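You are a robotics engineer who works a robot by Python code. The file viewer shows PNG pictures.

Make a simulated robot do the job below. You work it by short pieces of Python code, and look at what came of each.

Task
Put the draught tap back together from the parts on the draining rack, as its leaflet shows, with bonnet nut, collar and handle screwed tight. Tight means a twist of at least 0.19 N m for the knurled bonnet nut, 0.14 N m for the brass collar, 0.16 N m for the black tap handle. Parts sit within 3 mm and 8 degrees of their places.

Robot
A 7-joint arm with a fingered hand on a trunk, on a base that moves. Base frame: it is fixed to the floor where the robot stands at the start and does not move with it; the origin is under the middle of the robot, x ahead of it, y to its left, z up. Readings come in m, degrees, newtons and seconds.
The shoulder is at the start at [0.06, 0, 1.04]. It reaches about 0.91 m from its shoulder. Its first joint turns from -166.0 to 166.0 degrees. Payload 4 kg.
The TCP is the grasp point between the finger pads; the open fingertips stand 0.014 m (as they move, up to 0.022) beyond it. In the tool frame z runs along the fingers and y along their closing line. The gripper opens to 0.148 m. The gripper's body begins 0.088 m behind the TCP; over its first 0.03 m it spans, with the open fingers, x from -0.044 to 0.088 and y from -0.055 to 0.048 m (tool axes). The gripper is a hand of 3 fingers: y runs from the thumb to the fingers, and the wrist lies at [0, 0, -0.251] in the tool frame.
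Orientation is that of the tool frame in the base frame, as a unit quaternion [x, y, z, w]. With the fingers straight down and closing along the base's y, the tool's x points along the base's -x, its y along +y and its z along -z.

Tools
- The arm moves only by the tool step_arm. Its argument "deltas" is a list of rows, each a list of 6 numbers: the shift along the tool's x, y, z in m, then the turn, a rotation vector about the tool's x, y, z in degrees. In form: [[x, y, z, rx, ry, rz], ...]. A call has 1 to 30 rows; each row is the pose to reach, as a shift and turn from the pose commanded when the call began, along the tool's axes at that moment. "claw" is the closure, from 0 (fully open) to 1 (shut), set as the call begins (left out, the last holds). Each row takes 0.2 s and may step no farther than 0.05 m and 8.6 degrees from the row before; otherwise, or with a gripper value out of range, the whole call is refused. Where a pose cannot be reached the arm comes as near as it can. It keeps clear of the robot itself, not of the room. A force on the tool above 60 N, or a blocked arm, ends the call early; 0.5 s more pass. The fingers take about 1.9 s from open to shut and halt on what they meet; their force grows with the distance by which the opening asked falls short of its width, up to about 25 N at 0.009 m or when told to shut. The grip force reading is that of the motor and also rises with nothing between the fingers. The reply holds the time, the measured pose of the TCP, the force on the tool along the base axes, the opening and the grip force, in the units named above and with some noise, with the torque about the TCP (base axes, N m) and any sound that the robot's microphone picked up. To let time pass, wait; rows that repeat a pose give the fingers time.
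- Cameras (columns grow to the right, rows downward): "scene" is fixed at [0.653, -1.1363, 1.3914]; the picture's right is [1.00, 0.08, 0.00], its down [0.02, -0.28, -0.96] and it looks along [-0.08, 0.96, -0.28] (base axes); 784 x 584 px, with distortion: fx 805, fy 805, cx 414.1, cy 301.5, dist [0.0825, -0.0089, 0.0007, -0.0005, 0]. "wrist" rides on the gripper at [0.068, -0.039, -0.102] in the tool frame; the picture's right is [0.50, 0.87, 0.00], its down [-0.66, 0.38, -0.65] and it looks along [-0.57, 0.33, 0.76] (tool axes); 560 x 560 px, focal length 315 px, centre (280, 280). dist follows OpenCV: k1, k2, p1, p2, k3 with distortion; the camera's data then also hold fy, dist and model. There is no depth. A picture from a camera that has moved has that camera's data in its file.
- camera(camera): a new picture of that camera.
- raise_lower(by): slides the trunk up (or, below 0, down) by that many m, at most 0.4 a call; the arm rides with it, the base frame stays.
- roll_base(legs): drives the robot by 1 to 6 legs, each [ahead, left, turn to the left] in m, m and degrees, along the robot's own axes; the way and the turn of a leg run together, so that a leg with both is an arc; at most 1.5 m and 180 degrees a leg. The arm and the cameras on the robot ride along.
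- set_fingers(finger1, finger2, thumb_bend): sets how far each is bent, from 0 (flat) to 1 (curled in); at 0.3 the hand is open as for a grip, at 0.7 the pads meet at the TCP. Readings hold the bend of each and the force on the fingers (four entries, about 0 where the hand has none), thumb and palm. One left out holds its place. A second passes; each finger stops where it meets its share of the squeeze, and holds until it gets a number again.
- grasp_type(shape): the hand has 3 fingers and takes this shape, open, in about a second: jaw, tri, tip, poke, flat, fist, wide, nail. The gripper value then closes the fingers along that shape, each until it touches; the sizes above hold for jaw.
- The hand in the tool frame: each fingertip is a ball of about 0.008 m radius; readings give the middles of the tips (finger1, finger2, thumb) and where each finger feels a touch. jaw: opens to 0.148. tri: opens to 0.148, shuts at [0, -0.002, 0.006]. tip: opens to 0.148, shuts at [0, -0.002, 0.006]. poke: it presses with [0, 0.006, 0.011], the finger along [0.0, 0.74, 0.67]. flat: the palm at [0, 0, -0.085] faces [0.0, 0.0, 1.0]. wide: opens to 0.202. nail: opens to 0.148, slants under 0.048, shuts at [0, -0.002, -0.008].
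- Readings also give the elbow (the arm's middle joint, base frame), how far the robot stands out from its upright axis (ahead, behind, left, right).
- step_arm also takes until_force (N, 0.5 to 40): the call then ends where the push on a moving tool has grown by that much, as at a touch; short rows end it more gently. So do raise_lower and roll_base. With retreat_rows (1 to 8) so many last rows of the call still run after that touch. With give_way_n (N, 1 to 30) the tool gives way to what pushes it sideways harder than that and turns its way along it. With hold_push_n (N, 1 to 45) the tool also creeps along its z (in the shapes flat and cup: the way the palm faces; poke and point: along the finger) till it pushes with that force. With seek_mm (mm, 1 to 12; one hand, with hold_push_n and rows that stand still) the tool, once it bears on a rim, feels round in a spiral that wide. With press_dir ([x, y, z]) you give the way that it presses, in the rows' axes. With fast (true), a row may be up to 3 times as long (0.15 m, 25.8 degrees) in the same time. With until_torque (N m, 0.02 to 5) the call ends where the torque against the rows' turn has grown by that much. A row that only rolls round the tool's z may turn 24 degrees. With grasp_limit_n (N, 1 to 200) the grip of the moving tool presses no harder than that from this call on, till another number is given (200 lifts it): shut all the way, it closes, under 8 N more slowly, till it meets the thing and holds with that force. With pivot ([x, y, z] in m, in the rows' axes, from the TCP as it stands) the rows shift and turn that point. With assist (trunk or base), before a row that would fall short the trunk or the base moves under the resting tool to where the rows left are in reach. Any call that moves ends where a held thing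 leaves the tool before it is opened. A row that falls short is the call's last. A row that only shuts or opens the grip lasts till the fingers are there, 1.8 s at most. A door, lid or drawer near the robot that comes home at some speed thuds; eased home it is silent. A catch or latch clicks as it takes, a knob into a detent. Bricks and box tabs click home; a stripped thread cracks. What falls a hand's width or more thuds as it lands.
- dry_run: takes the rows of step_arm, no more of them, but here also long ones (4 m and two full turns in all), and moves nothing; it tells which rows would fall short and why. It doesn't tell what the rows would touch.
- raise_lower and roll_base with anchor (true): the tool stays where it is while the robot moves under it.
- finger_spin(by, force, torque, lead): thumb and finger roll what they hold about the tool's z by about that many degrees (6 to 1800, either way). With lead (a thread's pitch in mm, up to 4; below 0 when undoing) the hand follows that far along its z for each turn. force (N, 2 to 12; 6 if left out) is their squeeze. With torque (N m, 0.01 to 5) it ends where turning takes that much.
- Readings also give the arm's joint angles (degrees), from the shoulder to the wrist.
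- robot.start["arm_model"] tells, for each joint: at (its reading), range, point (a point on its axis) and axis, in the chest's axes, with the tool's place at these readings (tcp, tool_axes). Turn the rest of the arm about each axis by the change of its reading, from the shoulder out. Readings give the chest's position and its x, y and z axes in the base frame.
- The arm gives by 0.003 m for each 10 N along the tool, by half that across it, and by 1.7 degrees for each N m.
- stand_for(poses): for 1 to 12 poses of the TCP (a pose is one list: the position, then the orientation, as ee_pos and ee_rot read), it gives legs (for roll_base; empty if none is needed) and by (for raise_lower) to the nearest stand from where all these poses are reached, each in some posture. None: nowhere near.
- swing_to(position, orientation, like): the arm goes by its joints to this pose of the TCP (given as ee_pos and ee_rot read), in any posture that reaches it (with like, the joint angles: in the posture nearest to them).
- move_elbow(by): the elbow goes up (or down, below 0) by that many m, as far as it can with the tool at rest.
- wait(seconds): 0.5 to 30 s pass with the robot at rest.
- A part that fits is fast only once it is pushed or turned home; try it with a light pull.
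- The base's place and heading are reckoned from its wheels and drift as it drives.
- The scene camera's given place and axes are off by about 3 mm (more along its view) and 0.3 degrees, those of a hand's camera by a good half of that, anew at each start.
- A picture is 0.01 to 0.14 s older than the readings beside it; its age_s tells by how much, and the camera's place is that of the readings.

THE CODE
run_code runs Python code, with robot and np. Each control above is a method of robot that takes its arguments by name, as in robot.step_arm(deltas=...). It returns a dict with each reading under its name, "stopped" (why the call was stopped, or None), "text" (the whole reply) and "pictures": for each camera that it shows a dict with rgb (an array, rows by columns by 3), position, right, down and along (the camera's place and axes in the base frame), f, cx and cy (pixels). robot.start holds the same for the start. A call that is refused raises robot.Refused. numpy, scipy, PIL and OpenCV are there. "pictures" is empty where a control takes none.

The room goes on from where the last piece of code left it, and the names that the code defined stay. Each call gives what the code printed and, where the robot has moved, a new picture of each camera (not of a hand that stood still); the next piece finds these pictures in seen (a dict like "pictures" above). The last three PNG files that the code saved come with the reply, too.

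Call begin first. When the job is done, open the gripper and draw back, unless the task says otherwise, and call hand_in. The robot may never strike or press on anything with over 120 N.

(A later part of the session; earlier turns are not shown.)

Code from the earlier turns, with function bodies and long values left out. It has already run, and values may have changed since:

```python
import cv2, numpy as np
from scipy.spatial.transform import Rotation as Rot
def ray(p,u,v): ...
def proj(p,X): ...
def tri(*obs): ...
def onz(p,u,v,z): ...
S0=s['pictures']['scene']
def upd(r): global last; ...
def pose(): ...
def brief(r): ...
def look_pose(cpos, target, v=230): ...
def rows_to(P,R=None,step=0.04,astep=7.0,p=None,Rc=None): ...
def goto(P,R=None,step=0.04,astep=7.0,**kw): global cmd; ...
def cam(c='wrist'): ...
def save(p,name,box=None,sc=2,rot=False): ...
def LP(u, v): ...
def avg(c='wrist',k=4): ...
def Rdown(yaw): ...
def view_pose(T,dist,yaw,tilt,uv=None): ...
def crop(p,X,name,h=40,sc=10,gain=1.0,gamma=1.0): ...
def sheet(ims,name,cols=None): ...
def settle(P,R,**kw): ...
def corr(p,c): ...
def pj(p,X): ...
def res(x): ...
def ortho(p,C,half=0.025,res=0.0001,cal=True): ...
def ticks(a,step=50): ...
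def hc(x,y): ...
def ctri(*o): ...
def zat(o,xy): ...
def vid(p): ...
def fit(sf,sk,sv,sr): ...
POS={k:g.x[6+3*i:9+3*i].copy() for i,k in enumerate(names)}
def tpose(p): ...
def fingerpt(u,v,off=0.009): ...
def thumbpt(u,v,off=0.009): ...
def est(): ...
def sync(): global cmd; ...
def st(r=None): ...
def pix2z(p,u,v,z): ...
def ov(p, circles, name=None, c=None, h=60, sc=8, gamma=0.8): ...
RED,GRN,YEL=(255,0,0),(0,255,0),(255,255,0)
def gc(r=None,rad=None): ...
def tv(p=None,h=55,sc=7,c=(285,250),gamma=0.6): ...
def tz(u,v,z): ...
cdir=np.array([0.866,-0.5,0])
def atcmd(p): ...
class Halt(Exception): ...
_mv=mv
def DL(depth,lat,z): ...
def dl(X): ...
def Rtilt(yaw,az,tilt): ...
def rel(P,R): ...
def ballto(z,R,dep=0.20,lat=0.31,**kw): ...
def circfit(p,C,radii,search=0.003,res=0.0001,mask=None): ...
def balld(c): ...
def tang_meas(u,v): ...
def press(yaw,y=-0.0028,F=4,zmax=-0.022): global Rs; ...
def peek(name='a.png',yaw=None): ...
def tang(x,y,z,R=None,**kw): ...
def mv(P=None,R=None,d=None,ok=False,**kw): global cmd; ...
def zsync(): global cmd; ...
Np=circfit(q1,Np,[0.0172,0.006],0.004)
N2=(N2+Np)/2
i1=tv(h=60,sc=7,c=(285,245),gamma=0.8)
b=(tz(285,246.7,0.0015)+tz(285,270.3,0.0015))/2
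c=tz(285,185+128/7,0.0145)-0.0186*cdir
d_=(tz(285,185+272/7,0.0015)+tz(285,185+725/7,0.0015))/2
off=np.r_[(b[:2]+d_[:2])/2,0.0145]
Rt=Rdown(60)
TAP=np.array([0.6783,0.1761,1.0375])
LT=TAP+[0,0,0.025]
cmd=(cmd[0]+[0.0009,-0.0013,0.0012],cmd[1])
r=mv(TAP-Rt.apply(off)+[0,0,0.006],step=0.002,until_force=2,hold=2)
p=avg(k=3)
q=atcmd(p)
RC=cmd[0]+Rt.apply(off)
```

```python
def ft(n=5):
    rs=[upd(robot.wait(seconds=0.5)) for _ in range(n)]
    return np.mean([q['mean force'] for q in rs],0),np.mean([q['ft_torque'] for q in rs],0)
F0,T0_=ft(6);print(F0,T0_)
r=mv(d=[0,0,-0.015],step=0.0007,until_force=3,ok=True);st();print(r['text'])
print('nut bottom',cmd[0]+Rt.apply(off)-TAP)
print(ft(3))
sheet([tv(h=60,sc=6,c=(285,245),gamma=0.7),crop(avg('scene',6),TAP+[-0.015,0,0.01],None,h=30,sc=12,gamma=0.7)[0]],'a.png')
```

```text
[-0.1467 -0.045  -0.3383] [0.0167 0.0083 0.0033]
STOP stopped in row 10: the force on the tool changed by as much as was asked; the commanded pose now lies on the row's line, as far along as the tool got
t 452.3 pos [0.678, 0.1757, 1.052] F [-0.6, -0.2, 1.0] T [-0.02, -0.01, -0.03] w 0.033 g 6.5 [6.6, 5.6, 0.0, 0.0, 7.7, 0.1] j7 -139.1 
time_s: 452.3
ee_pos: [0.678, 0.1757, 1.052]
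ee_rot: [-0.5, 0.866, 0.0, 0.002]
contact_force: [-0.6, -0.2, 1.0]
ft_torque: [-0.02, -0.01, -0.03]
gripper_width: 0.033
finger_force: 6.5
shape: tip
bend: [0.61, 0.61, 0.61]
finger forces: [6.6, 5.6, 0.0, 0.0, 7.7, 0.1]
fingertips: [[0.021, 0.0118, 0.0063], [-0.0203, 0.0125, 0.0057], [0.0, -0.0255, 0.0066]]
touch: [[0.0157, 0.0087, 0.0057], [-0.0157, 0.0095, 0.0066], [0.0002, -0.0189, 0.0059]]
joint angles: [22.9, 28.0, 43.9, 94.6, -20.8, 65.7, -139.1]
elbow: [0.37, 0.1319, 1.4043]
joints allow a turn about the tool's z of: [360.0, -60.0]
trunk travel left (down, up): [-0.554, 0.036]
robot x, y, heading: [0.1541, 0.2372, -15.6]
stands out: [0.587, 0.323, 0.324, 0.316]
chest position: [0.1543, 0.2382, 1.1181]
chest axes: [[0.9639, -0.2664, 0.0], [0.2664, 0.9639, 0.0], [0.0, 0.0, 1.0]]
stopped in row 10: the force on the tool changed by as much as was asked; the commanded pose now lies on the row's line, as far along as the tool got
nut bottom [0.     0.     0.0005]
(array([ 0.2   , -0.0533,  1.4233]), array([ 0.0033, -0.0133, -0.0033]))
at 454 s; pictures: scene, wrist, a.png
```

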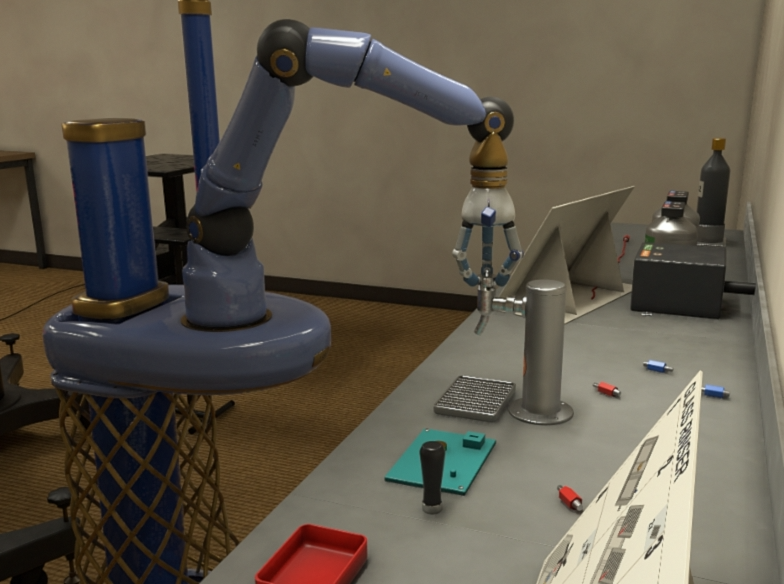

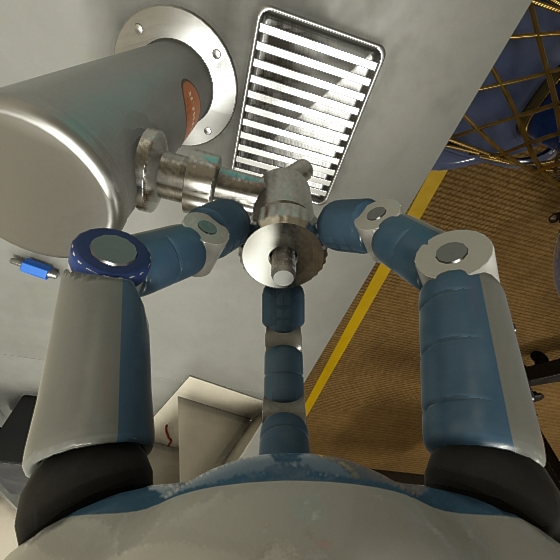

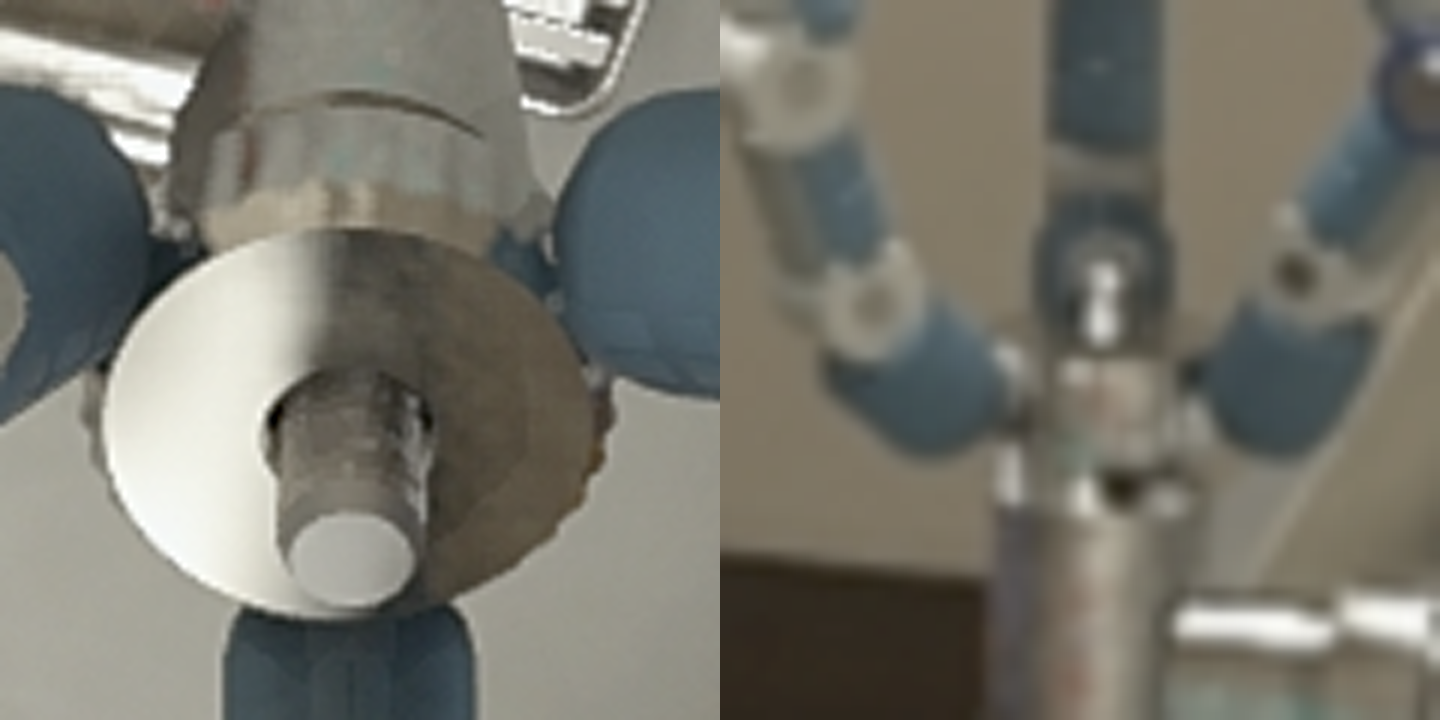

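```python
def turn(deg,piv=(0,0),rate=12,push=3,tq=0.1,dz=0.0,hold=0,**kw):
    global cmd
    n=int(np.ceil(abs(deg)/rate));rows=[[0,0,dz*(i+1)/n,0,0,deg*(i+1)/n] for i in range(n)]
    rows+=[rows[-1]]*hold
    a=dict(deltas=rows,pivot=[float(piv[0]),float(piv[1]),0.0],**kw)
    if push: a['hold_push_n']=push
    if tq: a['until_torque']=tq
    c0=cmd
    r=upd(robot.step_arm(**a))
    P,R,p=est()
    ang=deg
    if r['stopped']:
        print('STOP',r['stopped'])
        rel_=(c0[1]*Rot.from_euler('z',deg/2,degrees=True)).inv()*R;ang=deg/2+np.degrees(rel_.as_rotvec()[2])
    R1=c0[1]*Rot.from_euler('z',ang,degrees=True);pv=np.array([piv[0],piv[1],0])
    P1=c0[0]+c0[1].apply(pv)-R1.apply(pv)
    P1[2]=P[2] if push or r['stopped'] else c0[0][2]-dz
    cmd=(P1,R1)
    print('turned %.1f z %.4f'%(ang,P[2]),'dxy',((P-P1)[:2]*1000).round(1),end=' ');st()
    ex=[l for l in r['text'].split('\n') if not any(l.startswith(k) for k in r if k!='text')]
    if ex: print(ex)
    return r
pv=(tz(283.3,257,0.0015))[:2];print(pv)
r=turn(90,pv,rate=9,tq=0.1)
i0=tv(h=60,sc=5,c=(285,245),gamma=0.7)
if not r['stopped']: r=turn(100,pv,rate=10,tq=0.1)
i1=tv(h=60,sc=5,c=(285,245),gamma=0.7)
sheet([i0,i1,crop(avg('scene',6),TAP+[-0.015,0,0.01],None,h=30,sc=10,gamma=0.7)[0]],'a.png')
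```

```text
[ 0.001  -0.0012]
turned 90.0 z 1.0510 dxy [-1.   1.3] t 456.4 pos [0.6796, 0.177, 1.0504] F [-1.1, 0.9, 1.6] T [0.0, -0.02, 0.03] w 0.0351 g 6.7 [7.1, 4.4, 0.0, 0.1, 8.3, 0.1] j7 -56.9 
turned 100.0 z 1.0512 dxy [0.2 0. ] t 458.8 pos [0.6795, 0.1738, 1.0513] F [-0.5, 2.7, 3.5] T [0.01, 0.02, 0.0] w 0.0341 g 6.7 [6.5, 4.0, 0.0, 0.0, 9.4, 0.1] j7 35.9
at 459 s; pictures: scene, wrist, a.png
```

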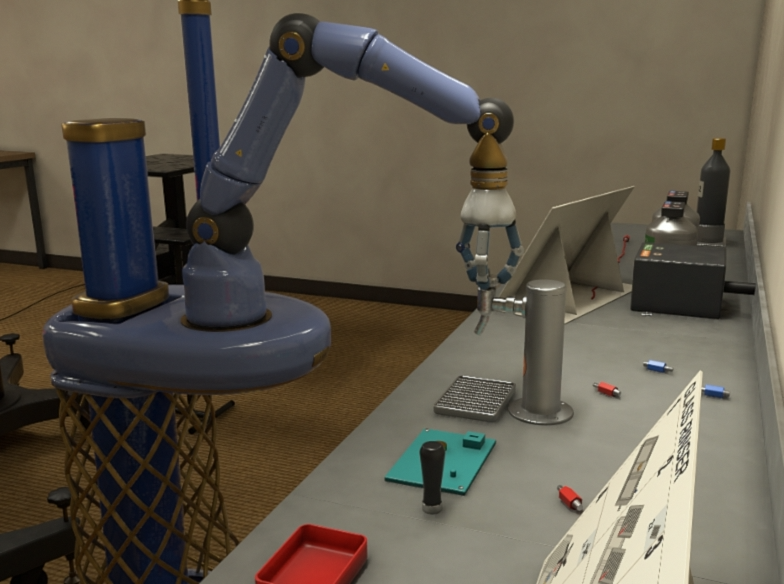

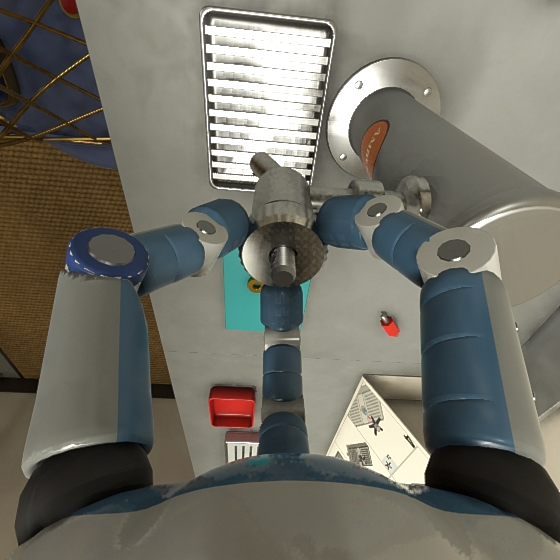

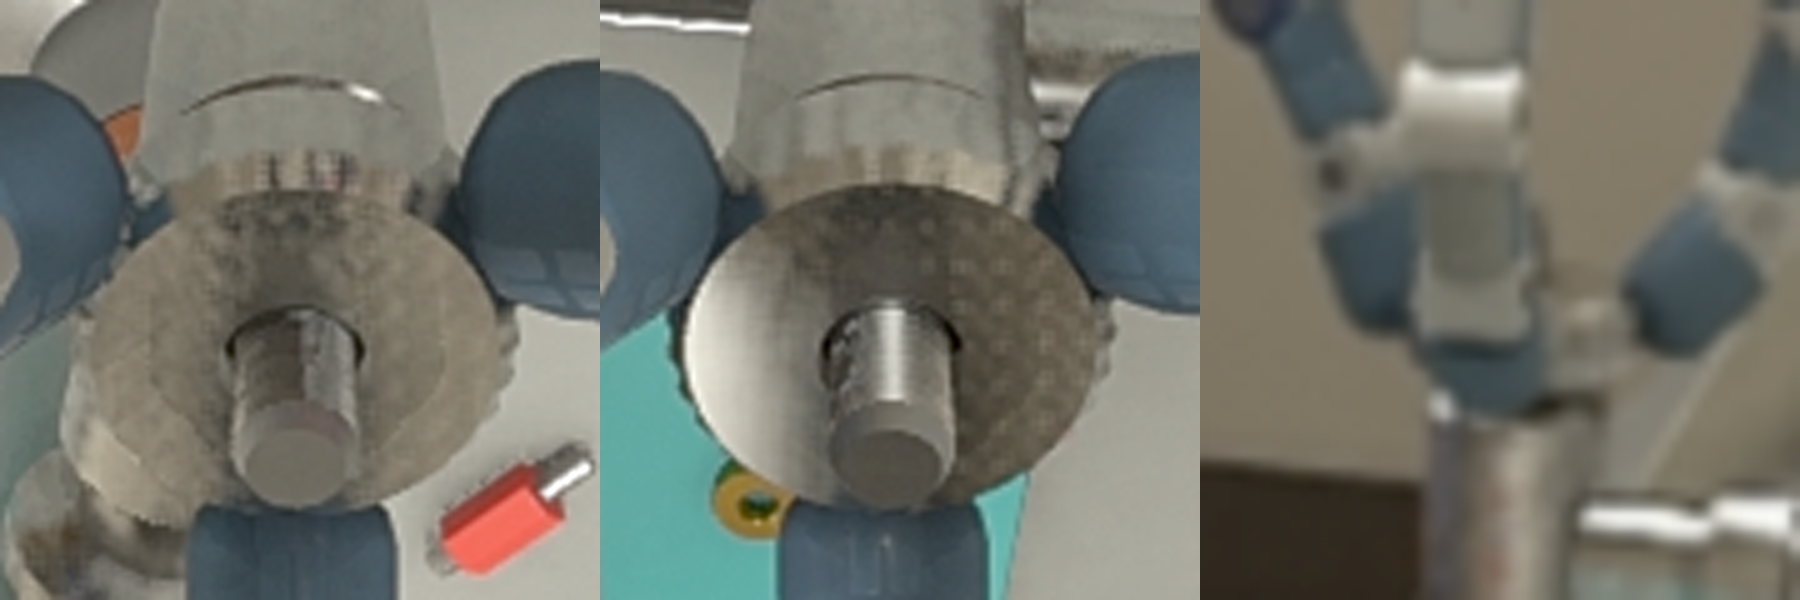

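```python
r=mv(d=[-0.0002,0.001,0],hold=2);st()
pv=np.array([0.0006,-0.0002])
r=turn(110,pv,rate=11,tq=0.1)
r=mv(d=[0,0,0.003],step=0.0005,until_force=5,ok=True,hold=2);st()
print(ft(2))
i1=tv(h=60,sc=5,c=(285,245),gamma=0.7)
sheet([i1,crop(avg('scene',6),TAP+[-0.015,0,0.01],None,h=30,sc=10,gamma=0.7)[0]],'a.png')
```

```text
t 459.5 pos [0.6794, 0.1743, 1.0513] F [0.02, 1.52, 3.4] T [-0.02, 0.01, 0.03] w 0.034 g 7.2 [6.7, 4.8, 0.0, 0.0, 7.9, 0.1] j7 36.0 
turned 110.0 z 1.0509 dxy [-0.2  0. ] t 462.0 pos [0.678, 0.1754, 1.0508] F [0.0, 0.3, 3.3] T [-0.04, 0.0, 0.05] w 0.0332 g 6.5 [6.7, 4.8, 0.1, 0.1, 7.8, 0.0] j7 138.9 
t 463.8 pos [0.6784, 0.1753, 1.051] F [-0.92, 1.72, -4.0] T [0.03, 0.04, 0.02] w 0.0327 g 6.5 [5.7, 4.7, 0.0, 0.1, 6.5, 0.2] j7 138.8 
(array([-0.65,  2.  , -4.09]), array([0.02 , 0.015, 0.03 ]))
at 465 s; pictures: scene, wrist, a.png
```

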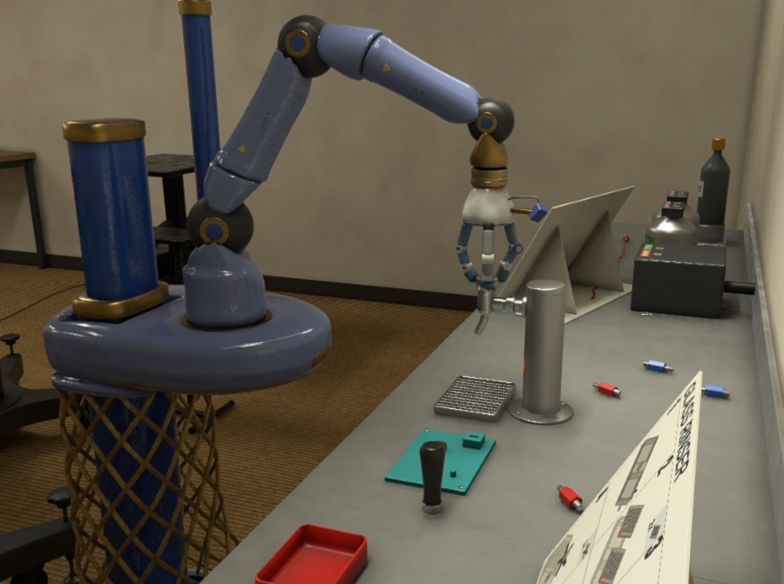

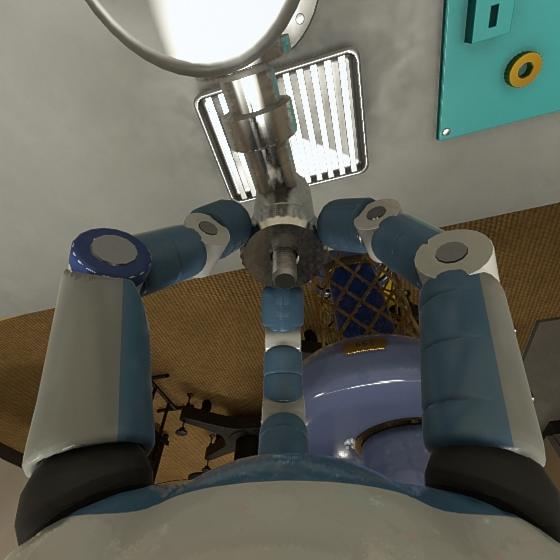

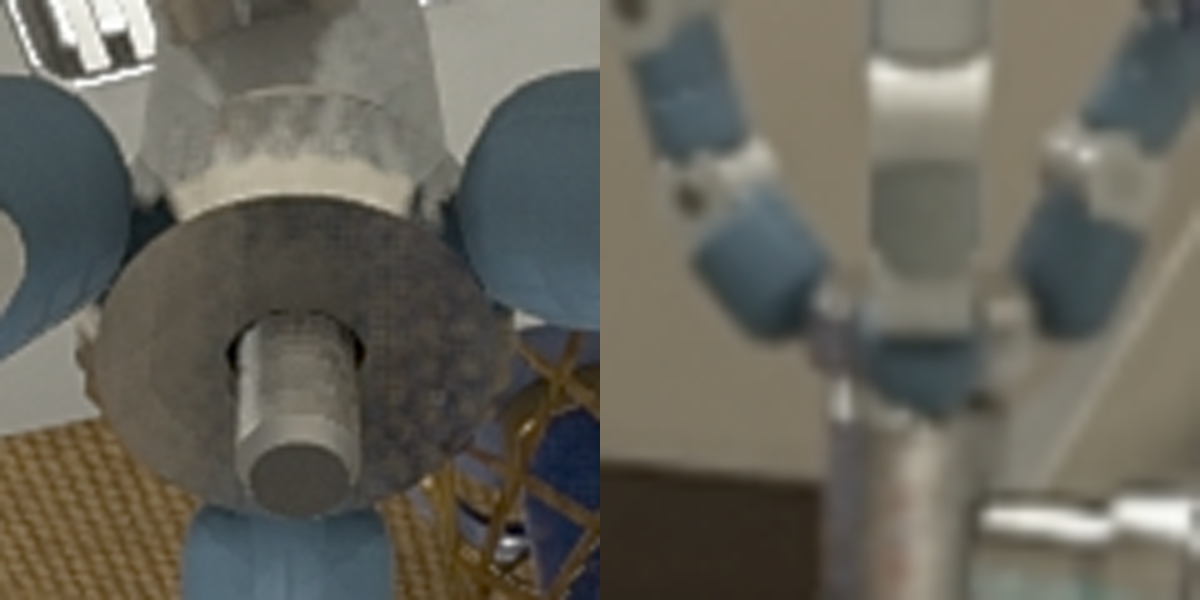

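```python
def rewind(claw,z,xy=None,yaw=68):
    global cmd
    r=_mv(hold=2,claw=claw)
    xy=TAP[:2] if xy is None else xy
    # unwind about z by the long way
    cur=np.degrees(np.arctan2(*cmd[1].apply([0,1,0])[1::-1]))-90
    while cur>yaw+1: cur-=360
    if cur<yaw-345: cur+=360
    deg=cur-yaw
    n=max(1,int(np.ceil(abs(deg)/22)))
    rows=[[0,0,0,0,0,deg*(i+1)/n] for i in range(n)]
    r=upd(robot.step_arm(deltas=rows))
    if r['stopped']: raise Halt(r['stopped'])
    cmd=(cmd[0],cmd[1]*Rot.from_euler('z',deg,degrees=True))
    r=mv(np.r_[xy,z],Rdown(yaw),hold=1)
    return r
r=mv(d=[0,0,-0.0014],hold=1);st()
r=rewind(0.68,1.0505);st()
P,R,p=est();print(P-cmd[0],np.degrees((cmd[1].inv()*R).as_rotvec()))
cmd=(cmd[0]+0.6*(P-cmd[0]),cmd[1])
r=mv([TAP[0],TAP[1],1.0505],hold=1)
ims=[tv(h=60,sc=5,c=(285,245),gamma=0.7)]
r=mv(hold=3,claw=1.0,grasp_limit_n=5);st();print(gc())
r=turn(300,(0,0),rate=15,push=0,tq=0.1,dz=0.001,hold=2)
ims.append(tv(h=60,sc=5,c=(285,245),gamma=0.7))
sheet(ims+[crop(avg('scene',6),TAP+[-0.015,0,0.01],None,h=30,sc=10,gamma=0.7)[0]],'a.png')
```

```text
t 465.3 pos [0.6788, 0.1764, 1.0498] F [-1.6, 1.7, -1.7] T [0.01, 0.05, 0.01] w 0.033 g 7.2 [7.0, 4.9, 0.0, 0.0, 6.7, 0.0] j7 138.9 
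t 470.6 pos [0.6777, 0.1754, 1.049] F [0.4, -0.6, 0.2] T [-0.01, 0.01, 0.02] w 0.0458 g 0.1 [0.0, 0.1, 0.0, 0.0, 0.0, 0.0] j7 -147.4 
[-0.0003  0.0005 -0.0011] [-0.1368 -0.0533 -0.0629]
t 473.3 pos [0.6781, 0.1754, 1.0494] F [0.63, -0.01, 0.11] T [0.01, -0.01, 0.01] w 0.0324 g 5.4 [4.2, 4.4, 0.1, 0.1, 5.5, 0.0] j7 -147.4 
(array([ 0.    , -0.0005,  0.0062]), np.float64(0.024120809071721722))
turned 300.0 z 1.0486 dxy [0.4 0.4] t 477.7 pos [0.6783, 0.1752, 1.0484] F [0.03, 0.31, -0.16] T [0.02, 0.02, 0.03] w 0.0319 g 4.9 [4.6, 4.3, 0.0, 0.0, 5.1, 0.1] j7 130.5
at 478 s; pictures: scene, wrist, a.png
```

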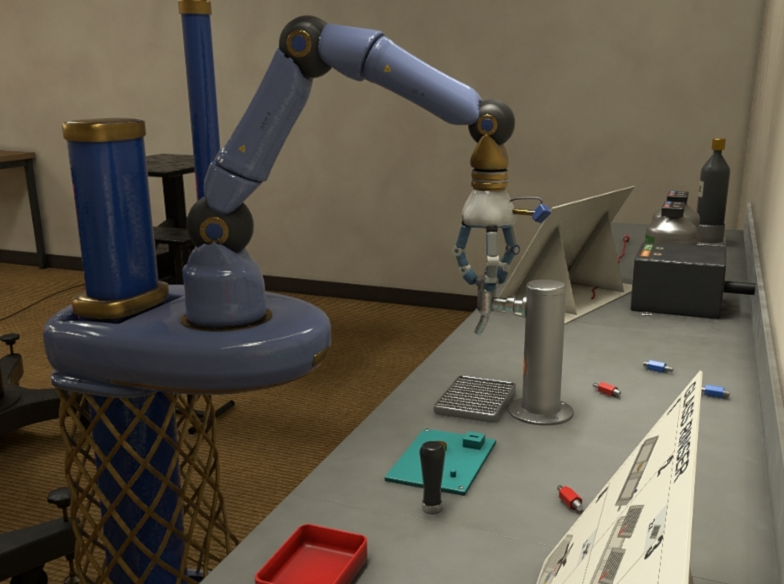

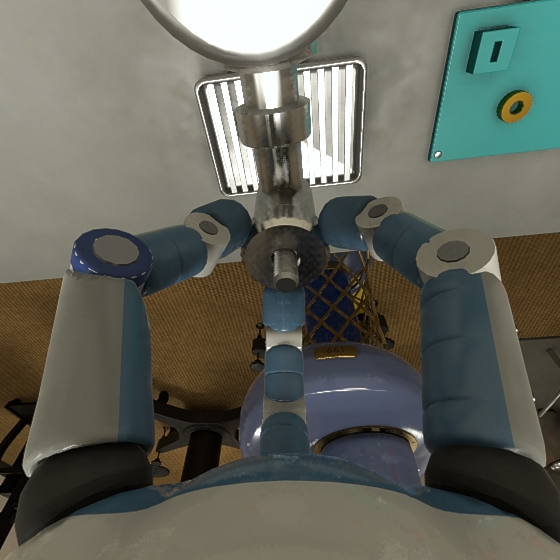

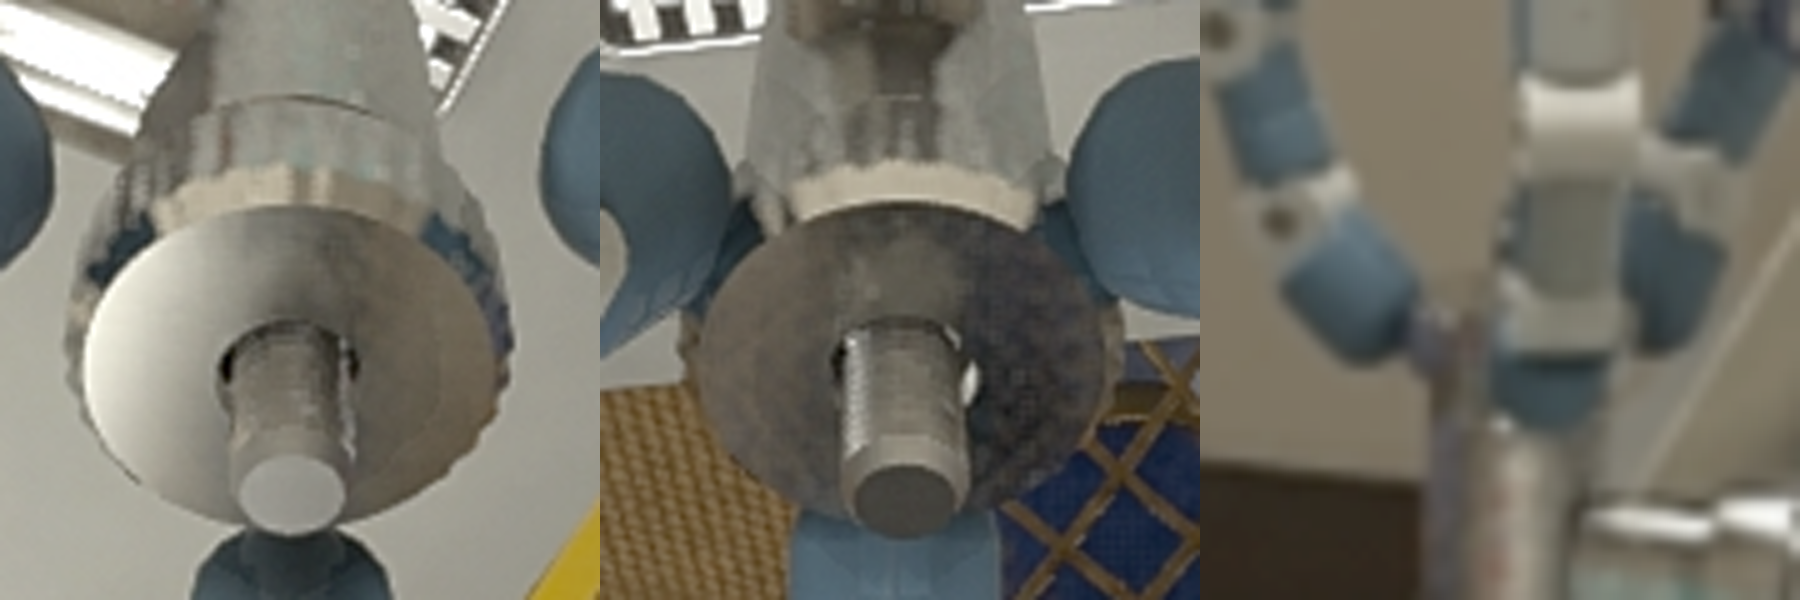

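```python
zc=cmd[0][2];ims=[]
for k in range(4):
    r=rewind(0.68,zc)
    r=mv(hold=3,claw=1.0,grasp_limit_n=5);st()
    r=turn(300,(0,0),rate=13,push=0,tq=0.1,dz=0.0011,hold=2)
    zc-=0.0011
    ims.append(tv(h=60,sc=4,c=(285,245),gamma=0.7))
    if r['stopped'] or r['ft_torque'][2]>0.1: break
sheet(ims,'a.png')
crop(avg('scene',6),TAP+[-0.015,0,0.01],'b.png',h=30,sc=10,gamma=0.7)
```

```text
t 484.6 pos [0.6772, 0.1771, 1.0488] F [-0.04, 0.05, 0.32] T [-0.03, -0.02, -0.01] w 0.0346 g 3.7 [2.7, 3.2, 0.0, 0.0, 3.1, 0.1] j7 -147.4 
turned 300.0 z 1.0481 dxy [-0.5 -0.5] t 489.9 pos [0.6779, 0.1754, 1.048] F [0.36, -1.12, 0.29] T [0.0, -0.03, 0.03] w 0.0351 g 3.5 [3.2, 3.1, 0.1, 0.0, 3.3, 0.1] j7 130.7 
t 496.9 pos [0.6774, 0.1757, 1.0485] F [-0.01, -0.08, 0.26] T [-0.03, 0.0, 0.0] w 0.0337 g 3.6 [3.3, 3.5, 0.1, 0.0, 3.9, 0.0] j7 -147.2 
turned 300.0 z 1.0473 dxy [ 0.6 -0. ] t 502.4 pos [0.6787, 0.1754, 1.0471] F [1.05, -0.38, -0.42] T [-0.01, 0.0, 0.02] w 0.0334 g 3.5 [3.7, 2.9, 0.0, 0.0, 3.8, 0.0] j7 130.7 
t 509.1 pos [0.6778, 0.1747, 1.0468] F [0.45, -0.24, 0.27] T [0.04, 0.01, 0.01] w 0.0313 g 3.6 [3.5, 3.4, 0.0, 0.1, 4.6, 0.0] j7 -147.5 
STOP stopped in row 22: the torque grew by the amount asked; the commanded pose is now the measured one
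turned 250.7 z 1.0463 dxy [0.8 0.7] t 513.9 pos [0.6789, 0.1765, 1.0457] F [3.1, 0.1, -0.1] T [0.01, -0.01, 0.04] w 0.0321 g 4.5 [4.7, 5.1, 0.0, 0.0, 4.3, 0.1] j7 84.4
at 514 s; pictures: scene, wrist, a.png, b.png
```

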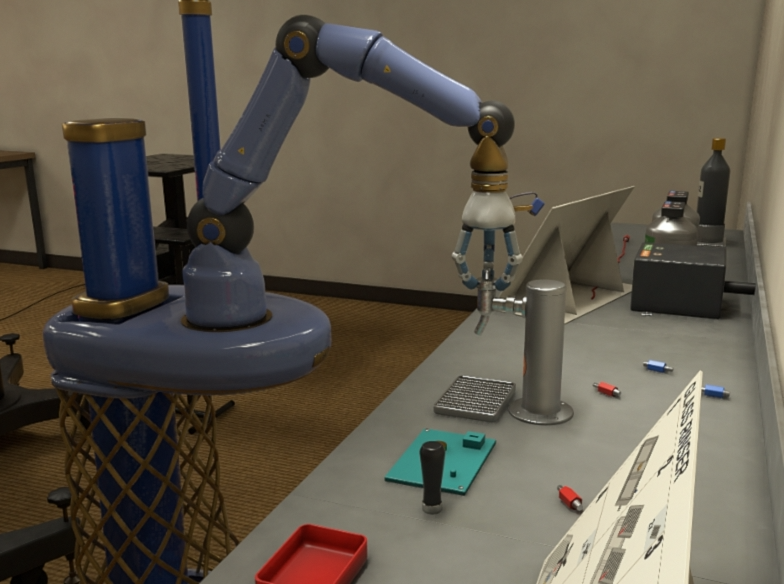

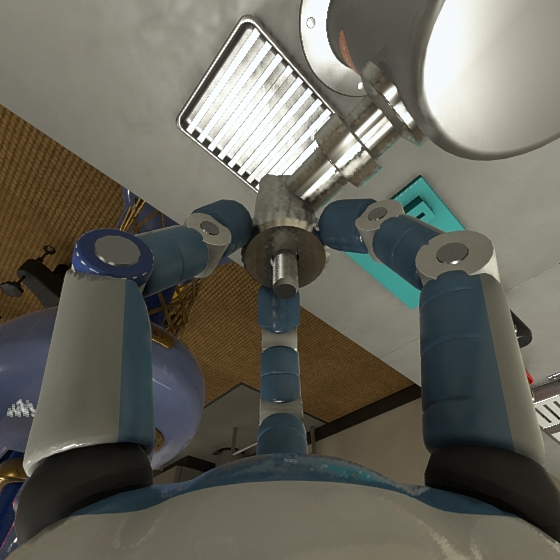

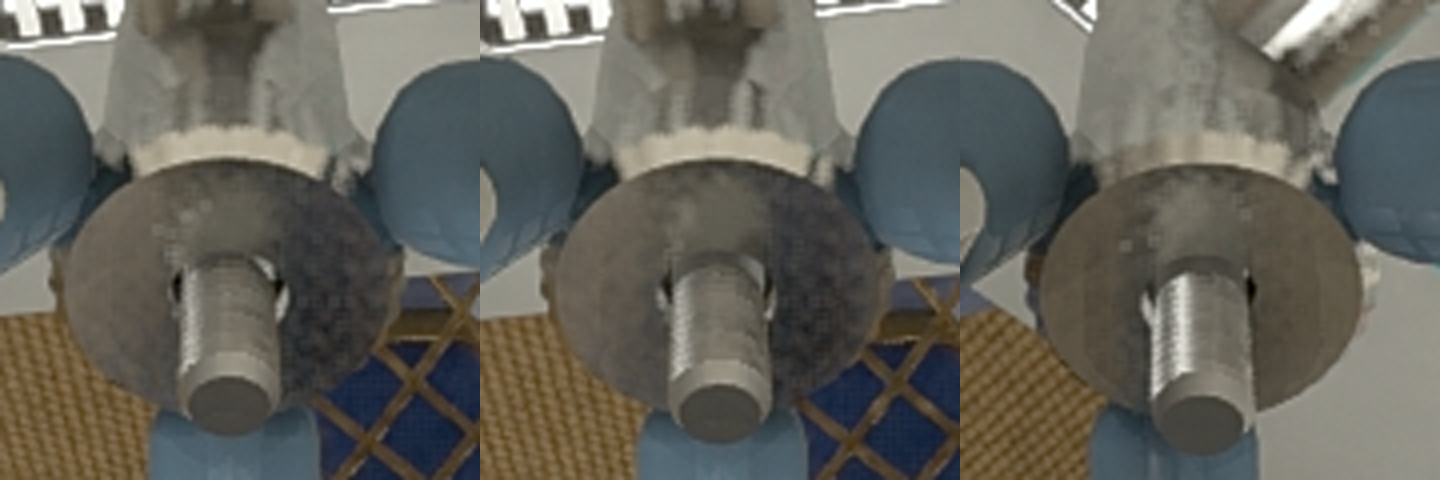

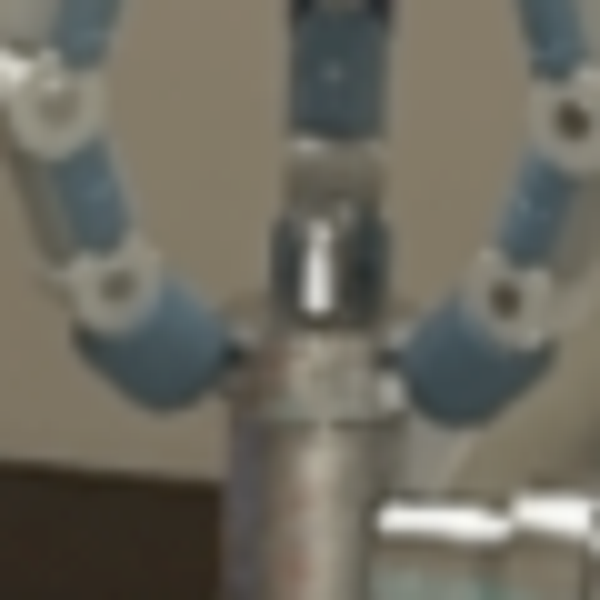

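```python
r=rewind(0.68,1.0465,yaw=-20)
P,R,p=est();print(P-cmd[0]);cmd=(cmd[0]+0.5*(P-cmd[0]),cmd[1]);r=mv([TAP[0],TAP[1],1.0465],hold=1)
F0,T0_=ft(8);print('free',F0,T0_)
r=mv(hold=4,claw=1.0,grasp_limit_n=5);r=mv(hold=4,grasp_limit_n=12);st();print(gc())
print('gripped',ft(5))
def creep(step,target,maxdeg,n=4,guard=0.35):
    global cmd
    tot=0
    while tot<maxdeg:
        r=upd(robot.step_arm(deltas=[[0,0,0,0,0,step/2],[0,0,0,0,0,step],[0,0,0,0,0,step]],until_torque=guard))
        cmd=(cmd[0],cmd[1]*Rot.from_euler('z',step,degrees=True));tot+=step
        F,T=ft(n);print(tot,'Tz %.3f'%(T[2]-T0_[2]),F.round(1),r['finger forces'],[l for l in r['text'].split('\n') if 'sound' in l or 'stopped' in l or 'heard' in l])
        if r['stopped']: sync();break
        if T[2]-T0_[2]>target: break
    return tot
creep(3,0.17,45)
tv(h=70,sc=6,c=(285,255),gamma=0.7).save('a.png')
```

```text
[-0.0002 -0.0006 -0.0005]
free [-0.0888 -0.1038 -0.0613] [0.005 0.005 0.   ]
t 525.5 pos [0.6783, 0.1757, 1.0458] F [0.59, 0.69, -0.03] T [-0.02, -0.04, -0.02] w 0.0352 g 8.2 [6.4, 6.8, 0.1, 0.0, 6.7, 0.1] j7 -67.4 
(array([-0.0002, -0.001 ,  0.0053]), np.float64(0.024284026649859732))
gripped (array([0.326, 0.634, 0.03 ]), array([-0.002,  0.004,  0.004]))
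3 Tz 0.102 [2.3 0.4 0. ] [9.7, 10.1, 0.0, 0.0, 10.3, 0.1] []
6 Tz 0.228 [ 2.9 -0.3  0.1] [9.3, 10.8, 0.0, 0.0, 11.0, 0.1] []
at 534 s; pictures: scene, wrist, a.png
```

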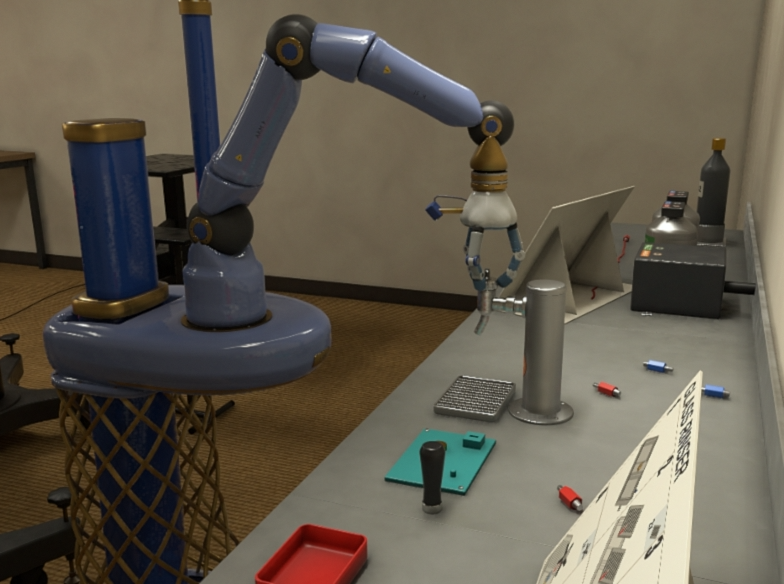

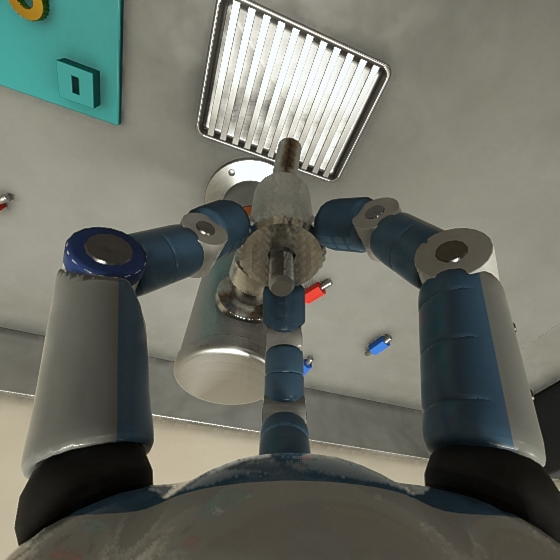

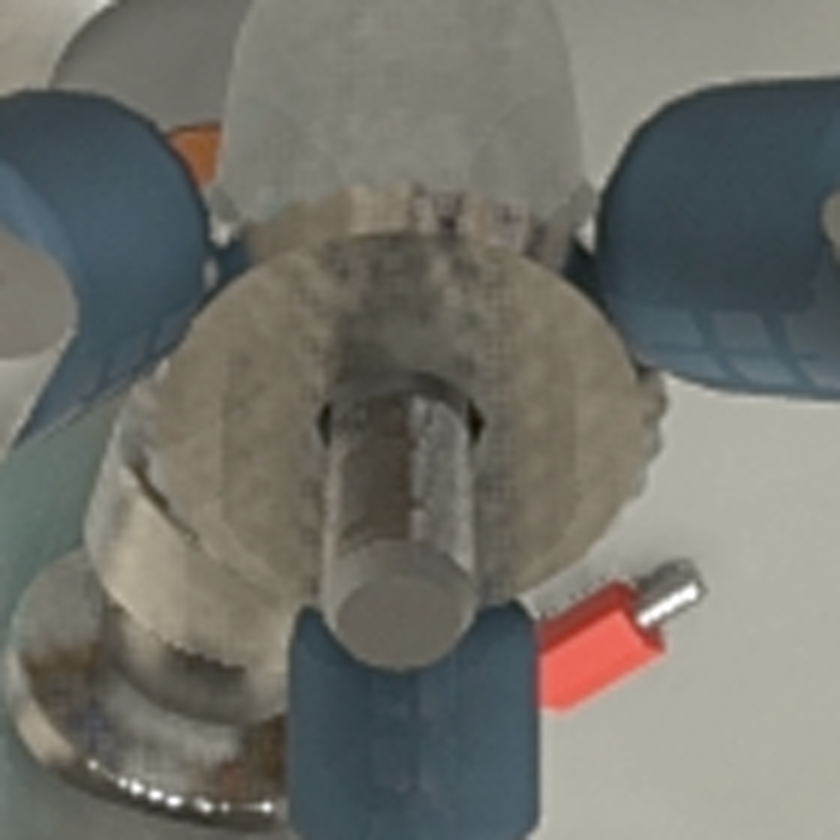

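```python
creep(1,0.27,14,n=6)
print(ft(8))
```

```text
1 Tz 0.250 [2.5 1.8 0.1] [8.7, 12.3, 0.0, 0.0, 10.6, 0.0] []
2 Tz 0.262 [2.1 1.  0. ] [9.1, 11.1, 0.1, 0.1, 11.0, 0.1] []
3 Tz 0.273 [ 2.8  0.9 -0.1] [8.2, 12.2, 0.0, 0.1, 11.0, 0.0] []
(array([ 0.9213, -0.1588, -0.0812]), array([ 0.0138, -0.0175,  0.2538]))
at 549 s; pictures: scene, wrist
```

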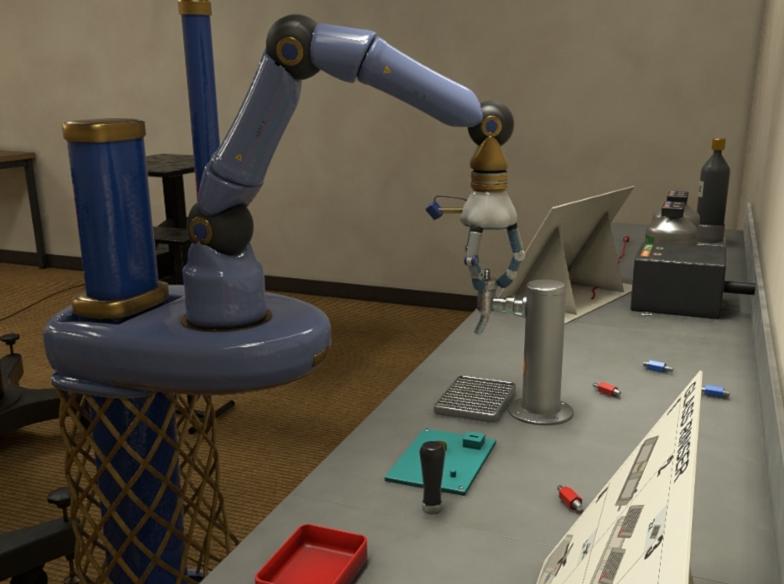

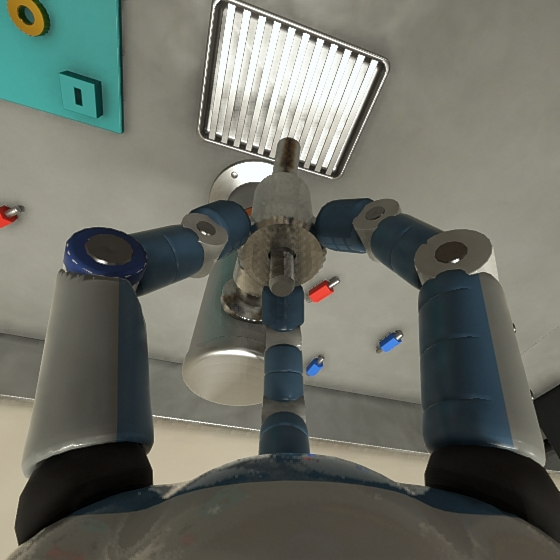

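```python
r=upd(robot.step_arm(deltas=[[0,0,0,0,0,-2],[0,0,0,0,0,-4],[0,0,0,0,0,-4]]));cmd=(cmd[0],cmd[1]*Rot.from_euler('z',-4,degrees=True));print(ft(2))
r=_mv(hold=3,claw=0.66)
r=mv(d=[0,0,0.035],step=0.01)
SV=[];ims=[]
for yaw in(45,-45,-135):
    r=mv(TAP+[0,0,0.045],Rdown(yaw),hold=3);SV.append(atcmd(avg(k=3)))
    NT=TAP+[0,0,0.005]
    I,o=ov(SV[-1],[(NT,0.0168,RED),(NT,0.006,GRN),(TAP+[0,0,0.025],0.0037,YEL)],None,c=(285,212),h=42,sc=7,gamma=0.7);ims.append(I);print(o)
sheet(ims,'a.png')
sp=avg('scene',8);I,o=crop(sp,TAP+[-0.015,0,0.008],None,h=22,sc=18,gamma=0.7)
sheet([I,crop(S0,TAP+[-0.015,0,0.008],None,h=22,sc=18,gamma=0.7)[0]],'b.png')
```

```text
(array([-0.005,  0.53 ,  0.14 ]), array([0.01 , 0.   , 0.135]))
(243, 170)
(243, 170)
(243, 170)
at 564 s; pictures: scene, wrist, a.png, b.png
```

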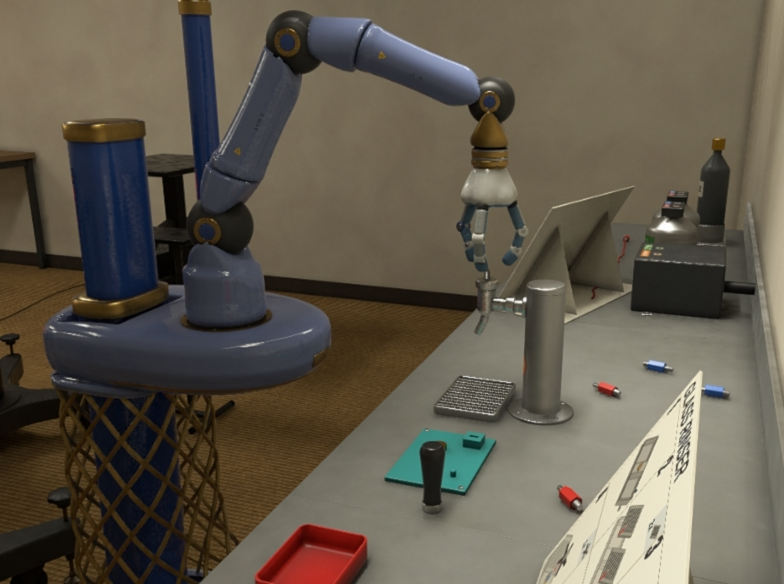

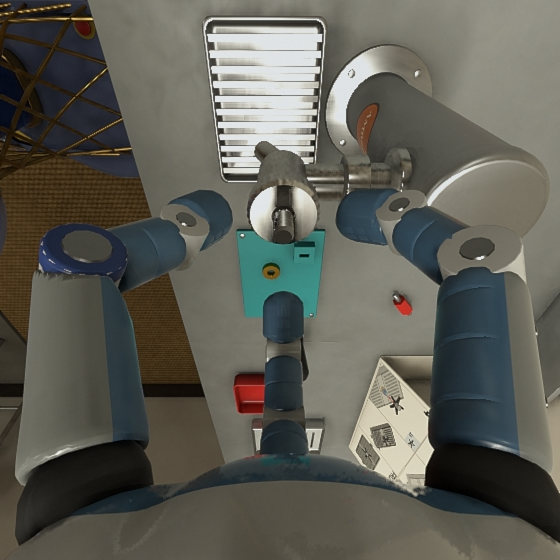

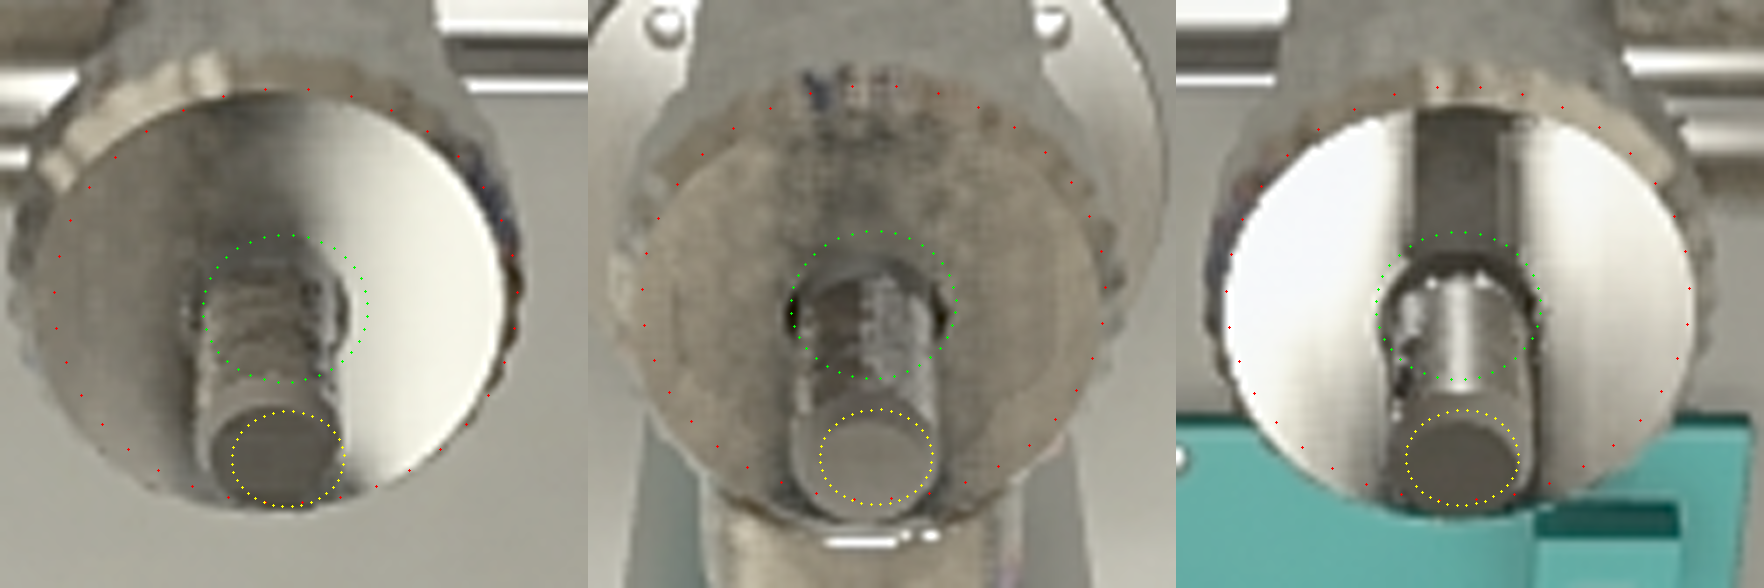

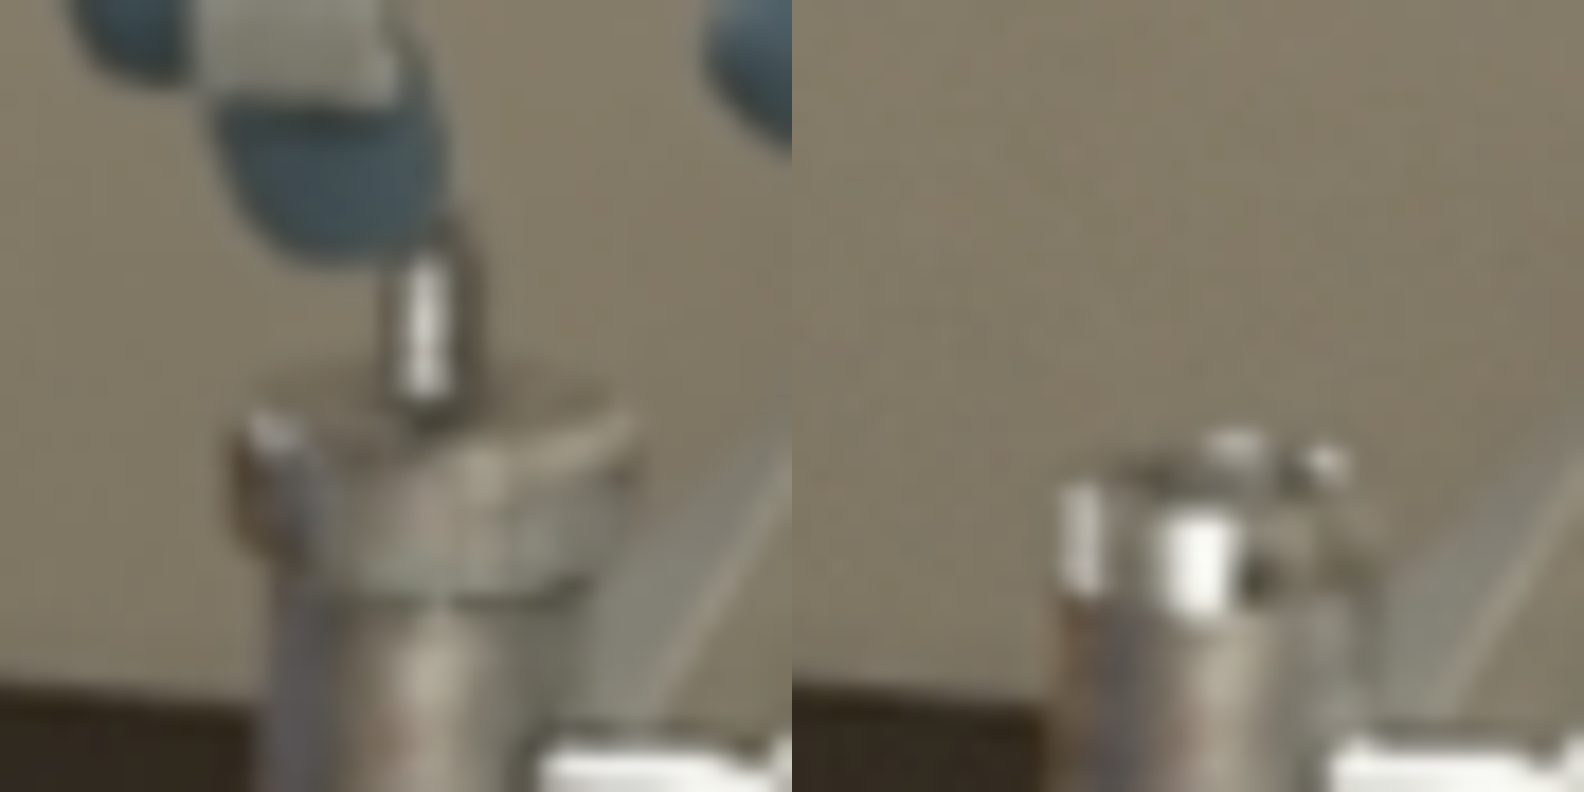

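```python
Bp=POS['brass']+[-0.0022,0.0013,0.0006]
r=mv([TAP[0],TAP[1],1.115])
r=mv([Bp[0],Bp[1],1.115],Rdown(-60),claw=0.75,grasp_limit_n=5)
r=mv([Bp[0],Bp[1],0.90],step=0.03,hold=3);st()
q1=atcmd(avg(k=2));Bp=circfit(q1,Bp,[0.0127,0.0056],0.004);print(Bp)
r=mv([Bp[0],Bp[1],0.862],step=0.01,hold=3);st()
p=avg(k=2);q=atcmd(p);B2=circfit(q,Bp,[0.0127,0.0056],0.003);print(B2,tpose(p)[0]-cmd[0])
sheet([ov(x,[(c,0.0127,RED),(c,0.0056,GRN),(c-[0,0,0.008],0.013,YEL)],None,h=50,sc=7,gamma=0.8)[0] for x,c in((q1,Bp),(q,B2))],'a.png')
```

```text
t 569.9 pos [0.6101, -0.0229, 0.8989] F [0.38, -0.22, -0.57] T [0.0, 0.0, 0.02] w 0.0359 g 0.0 [0.0, 0.0, 0.1, 0.0, 0.0, 0.1] j7 -58.4 
[ 0.6093 -0.0227  0.8371]
t 571.3 pos [0.61, -0.0227, 0.8612] F [0.17, -0.11, -0.1] T [-0.01, 0.05, 0.01] w 0.0359 g 0.0 [0.0, 0.0, 0.0, 0.1, 0.1, 0.1] j7 -58.1 
[ 0.6091 -0.0229  0.8371] [ 0.001  -0.0002 -0.0008]
at 571 s; pictures: scene, wrist, a.png
```

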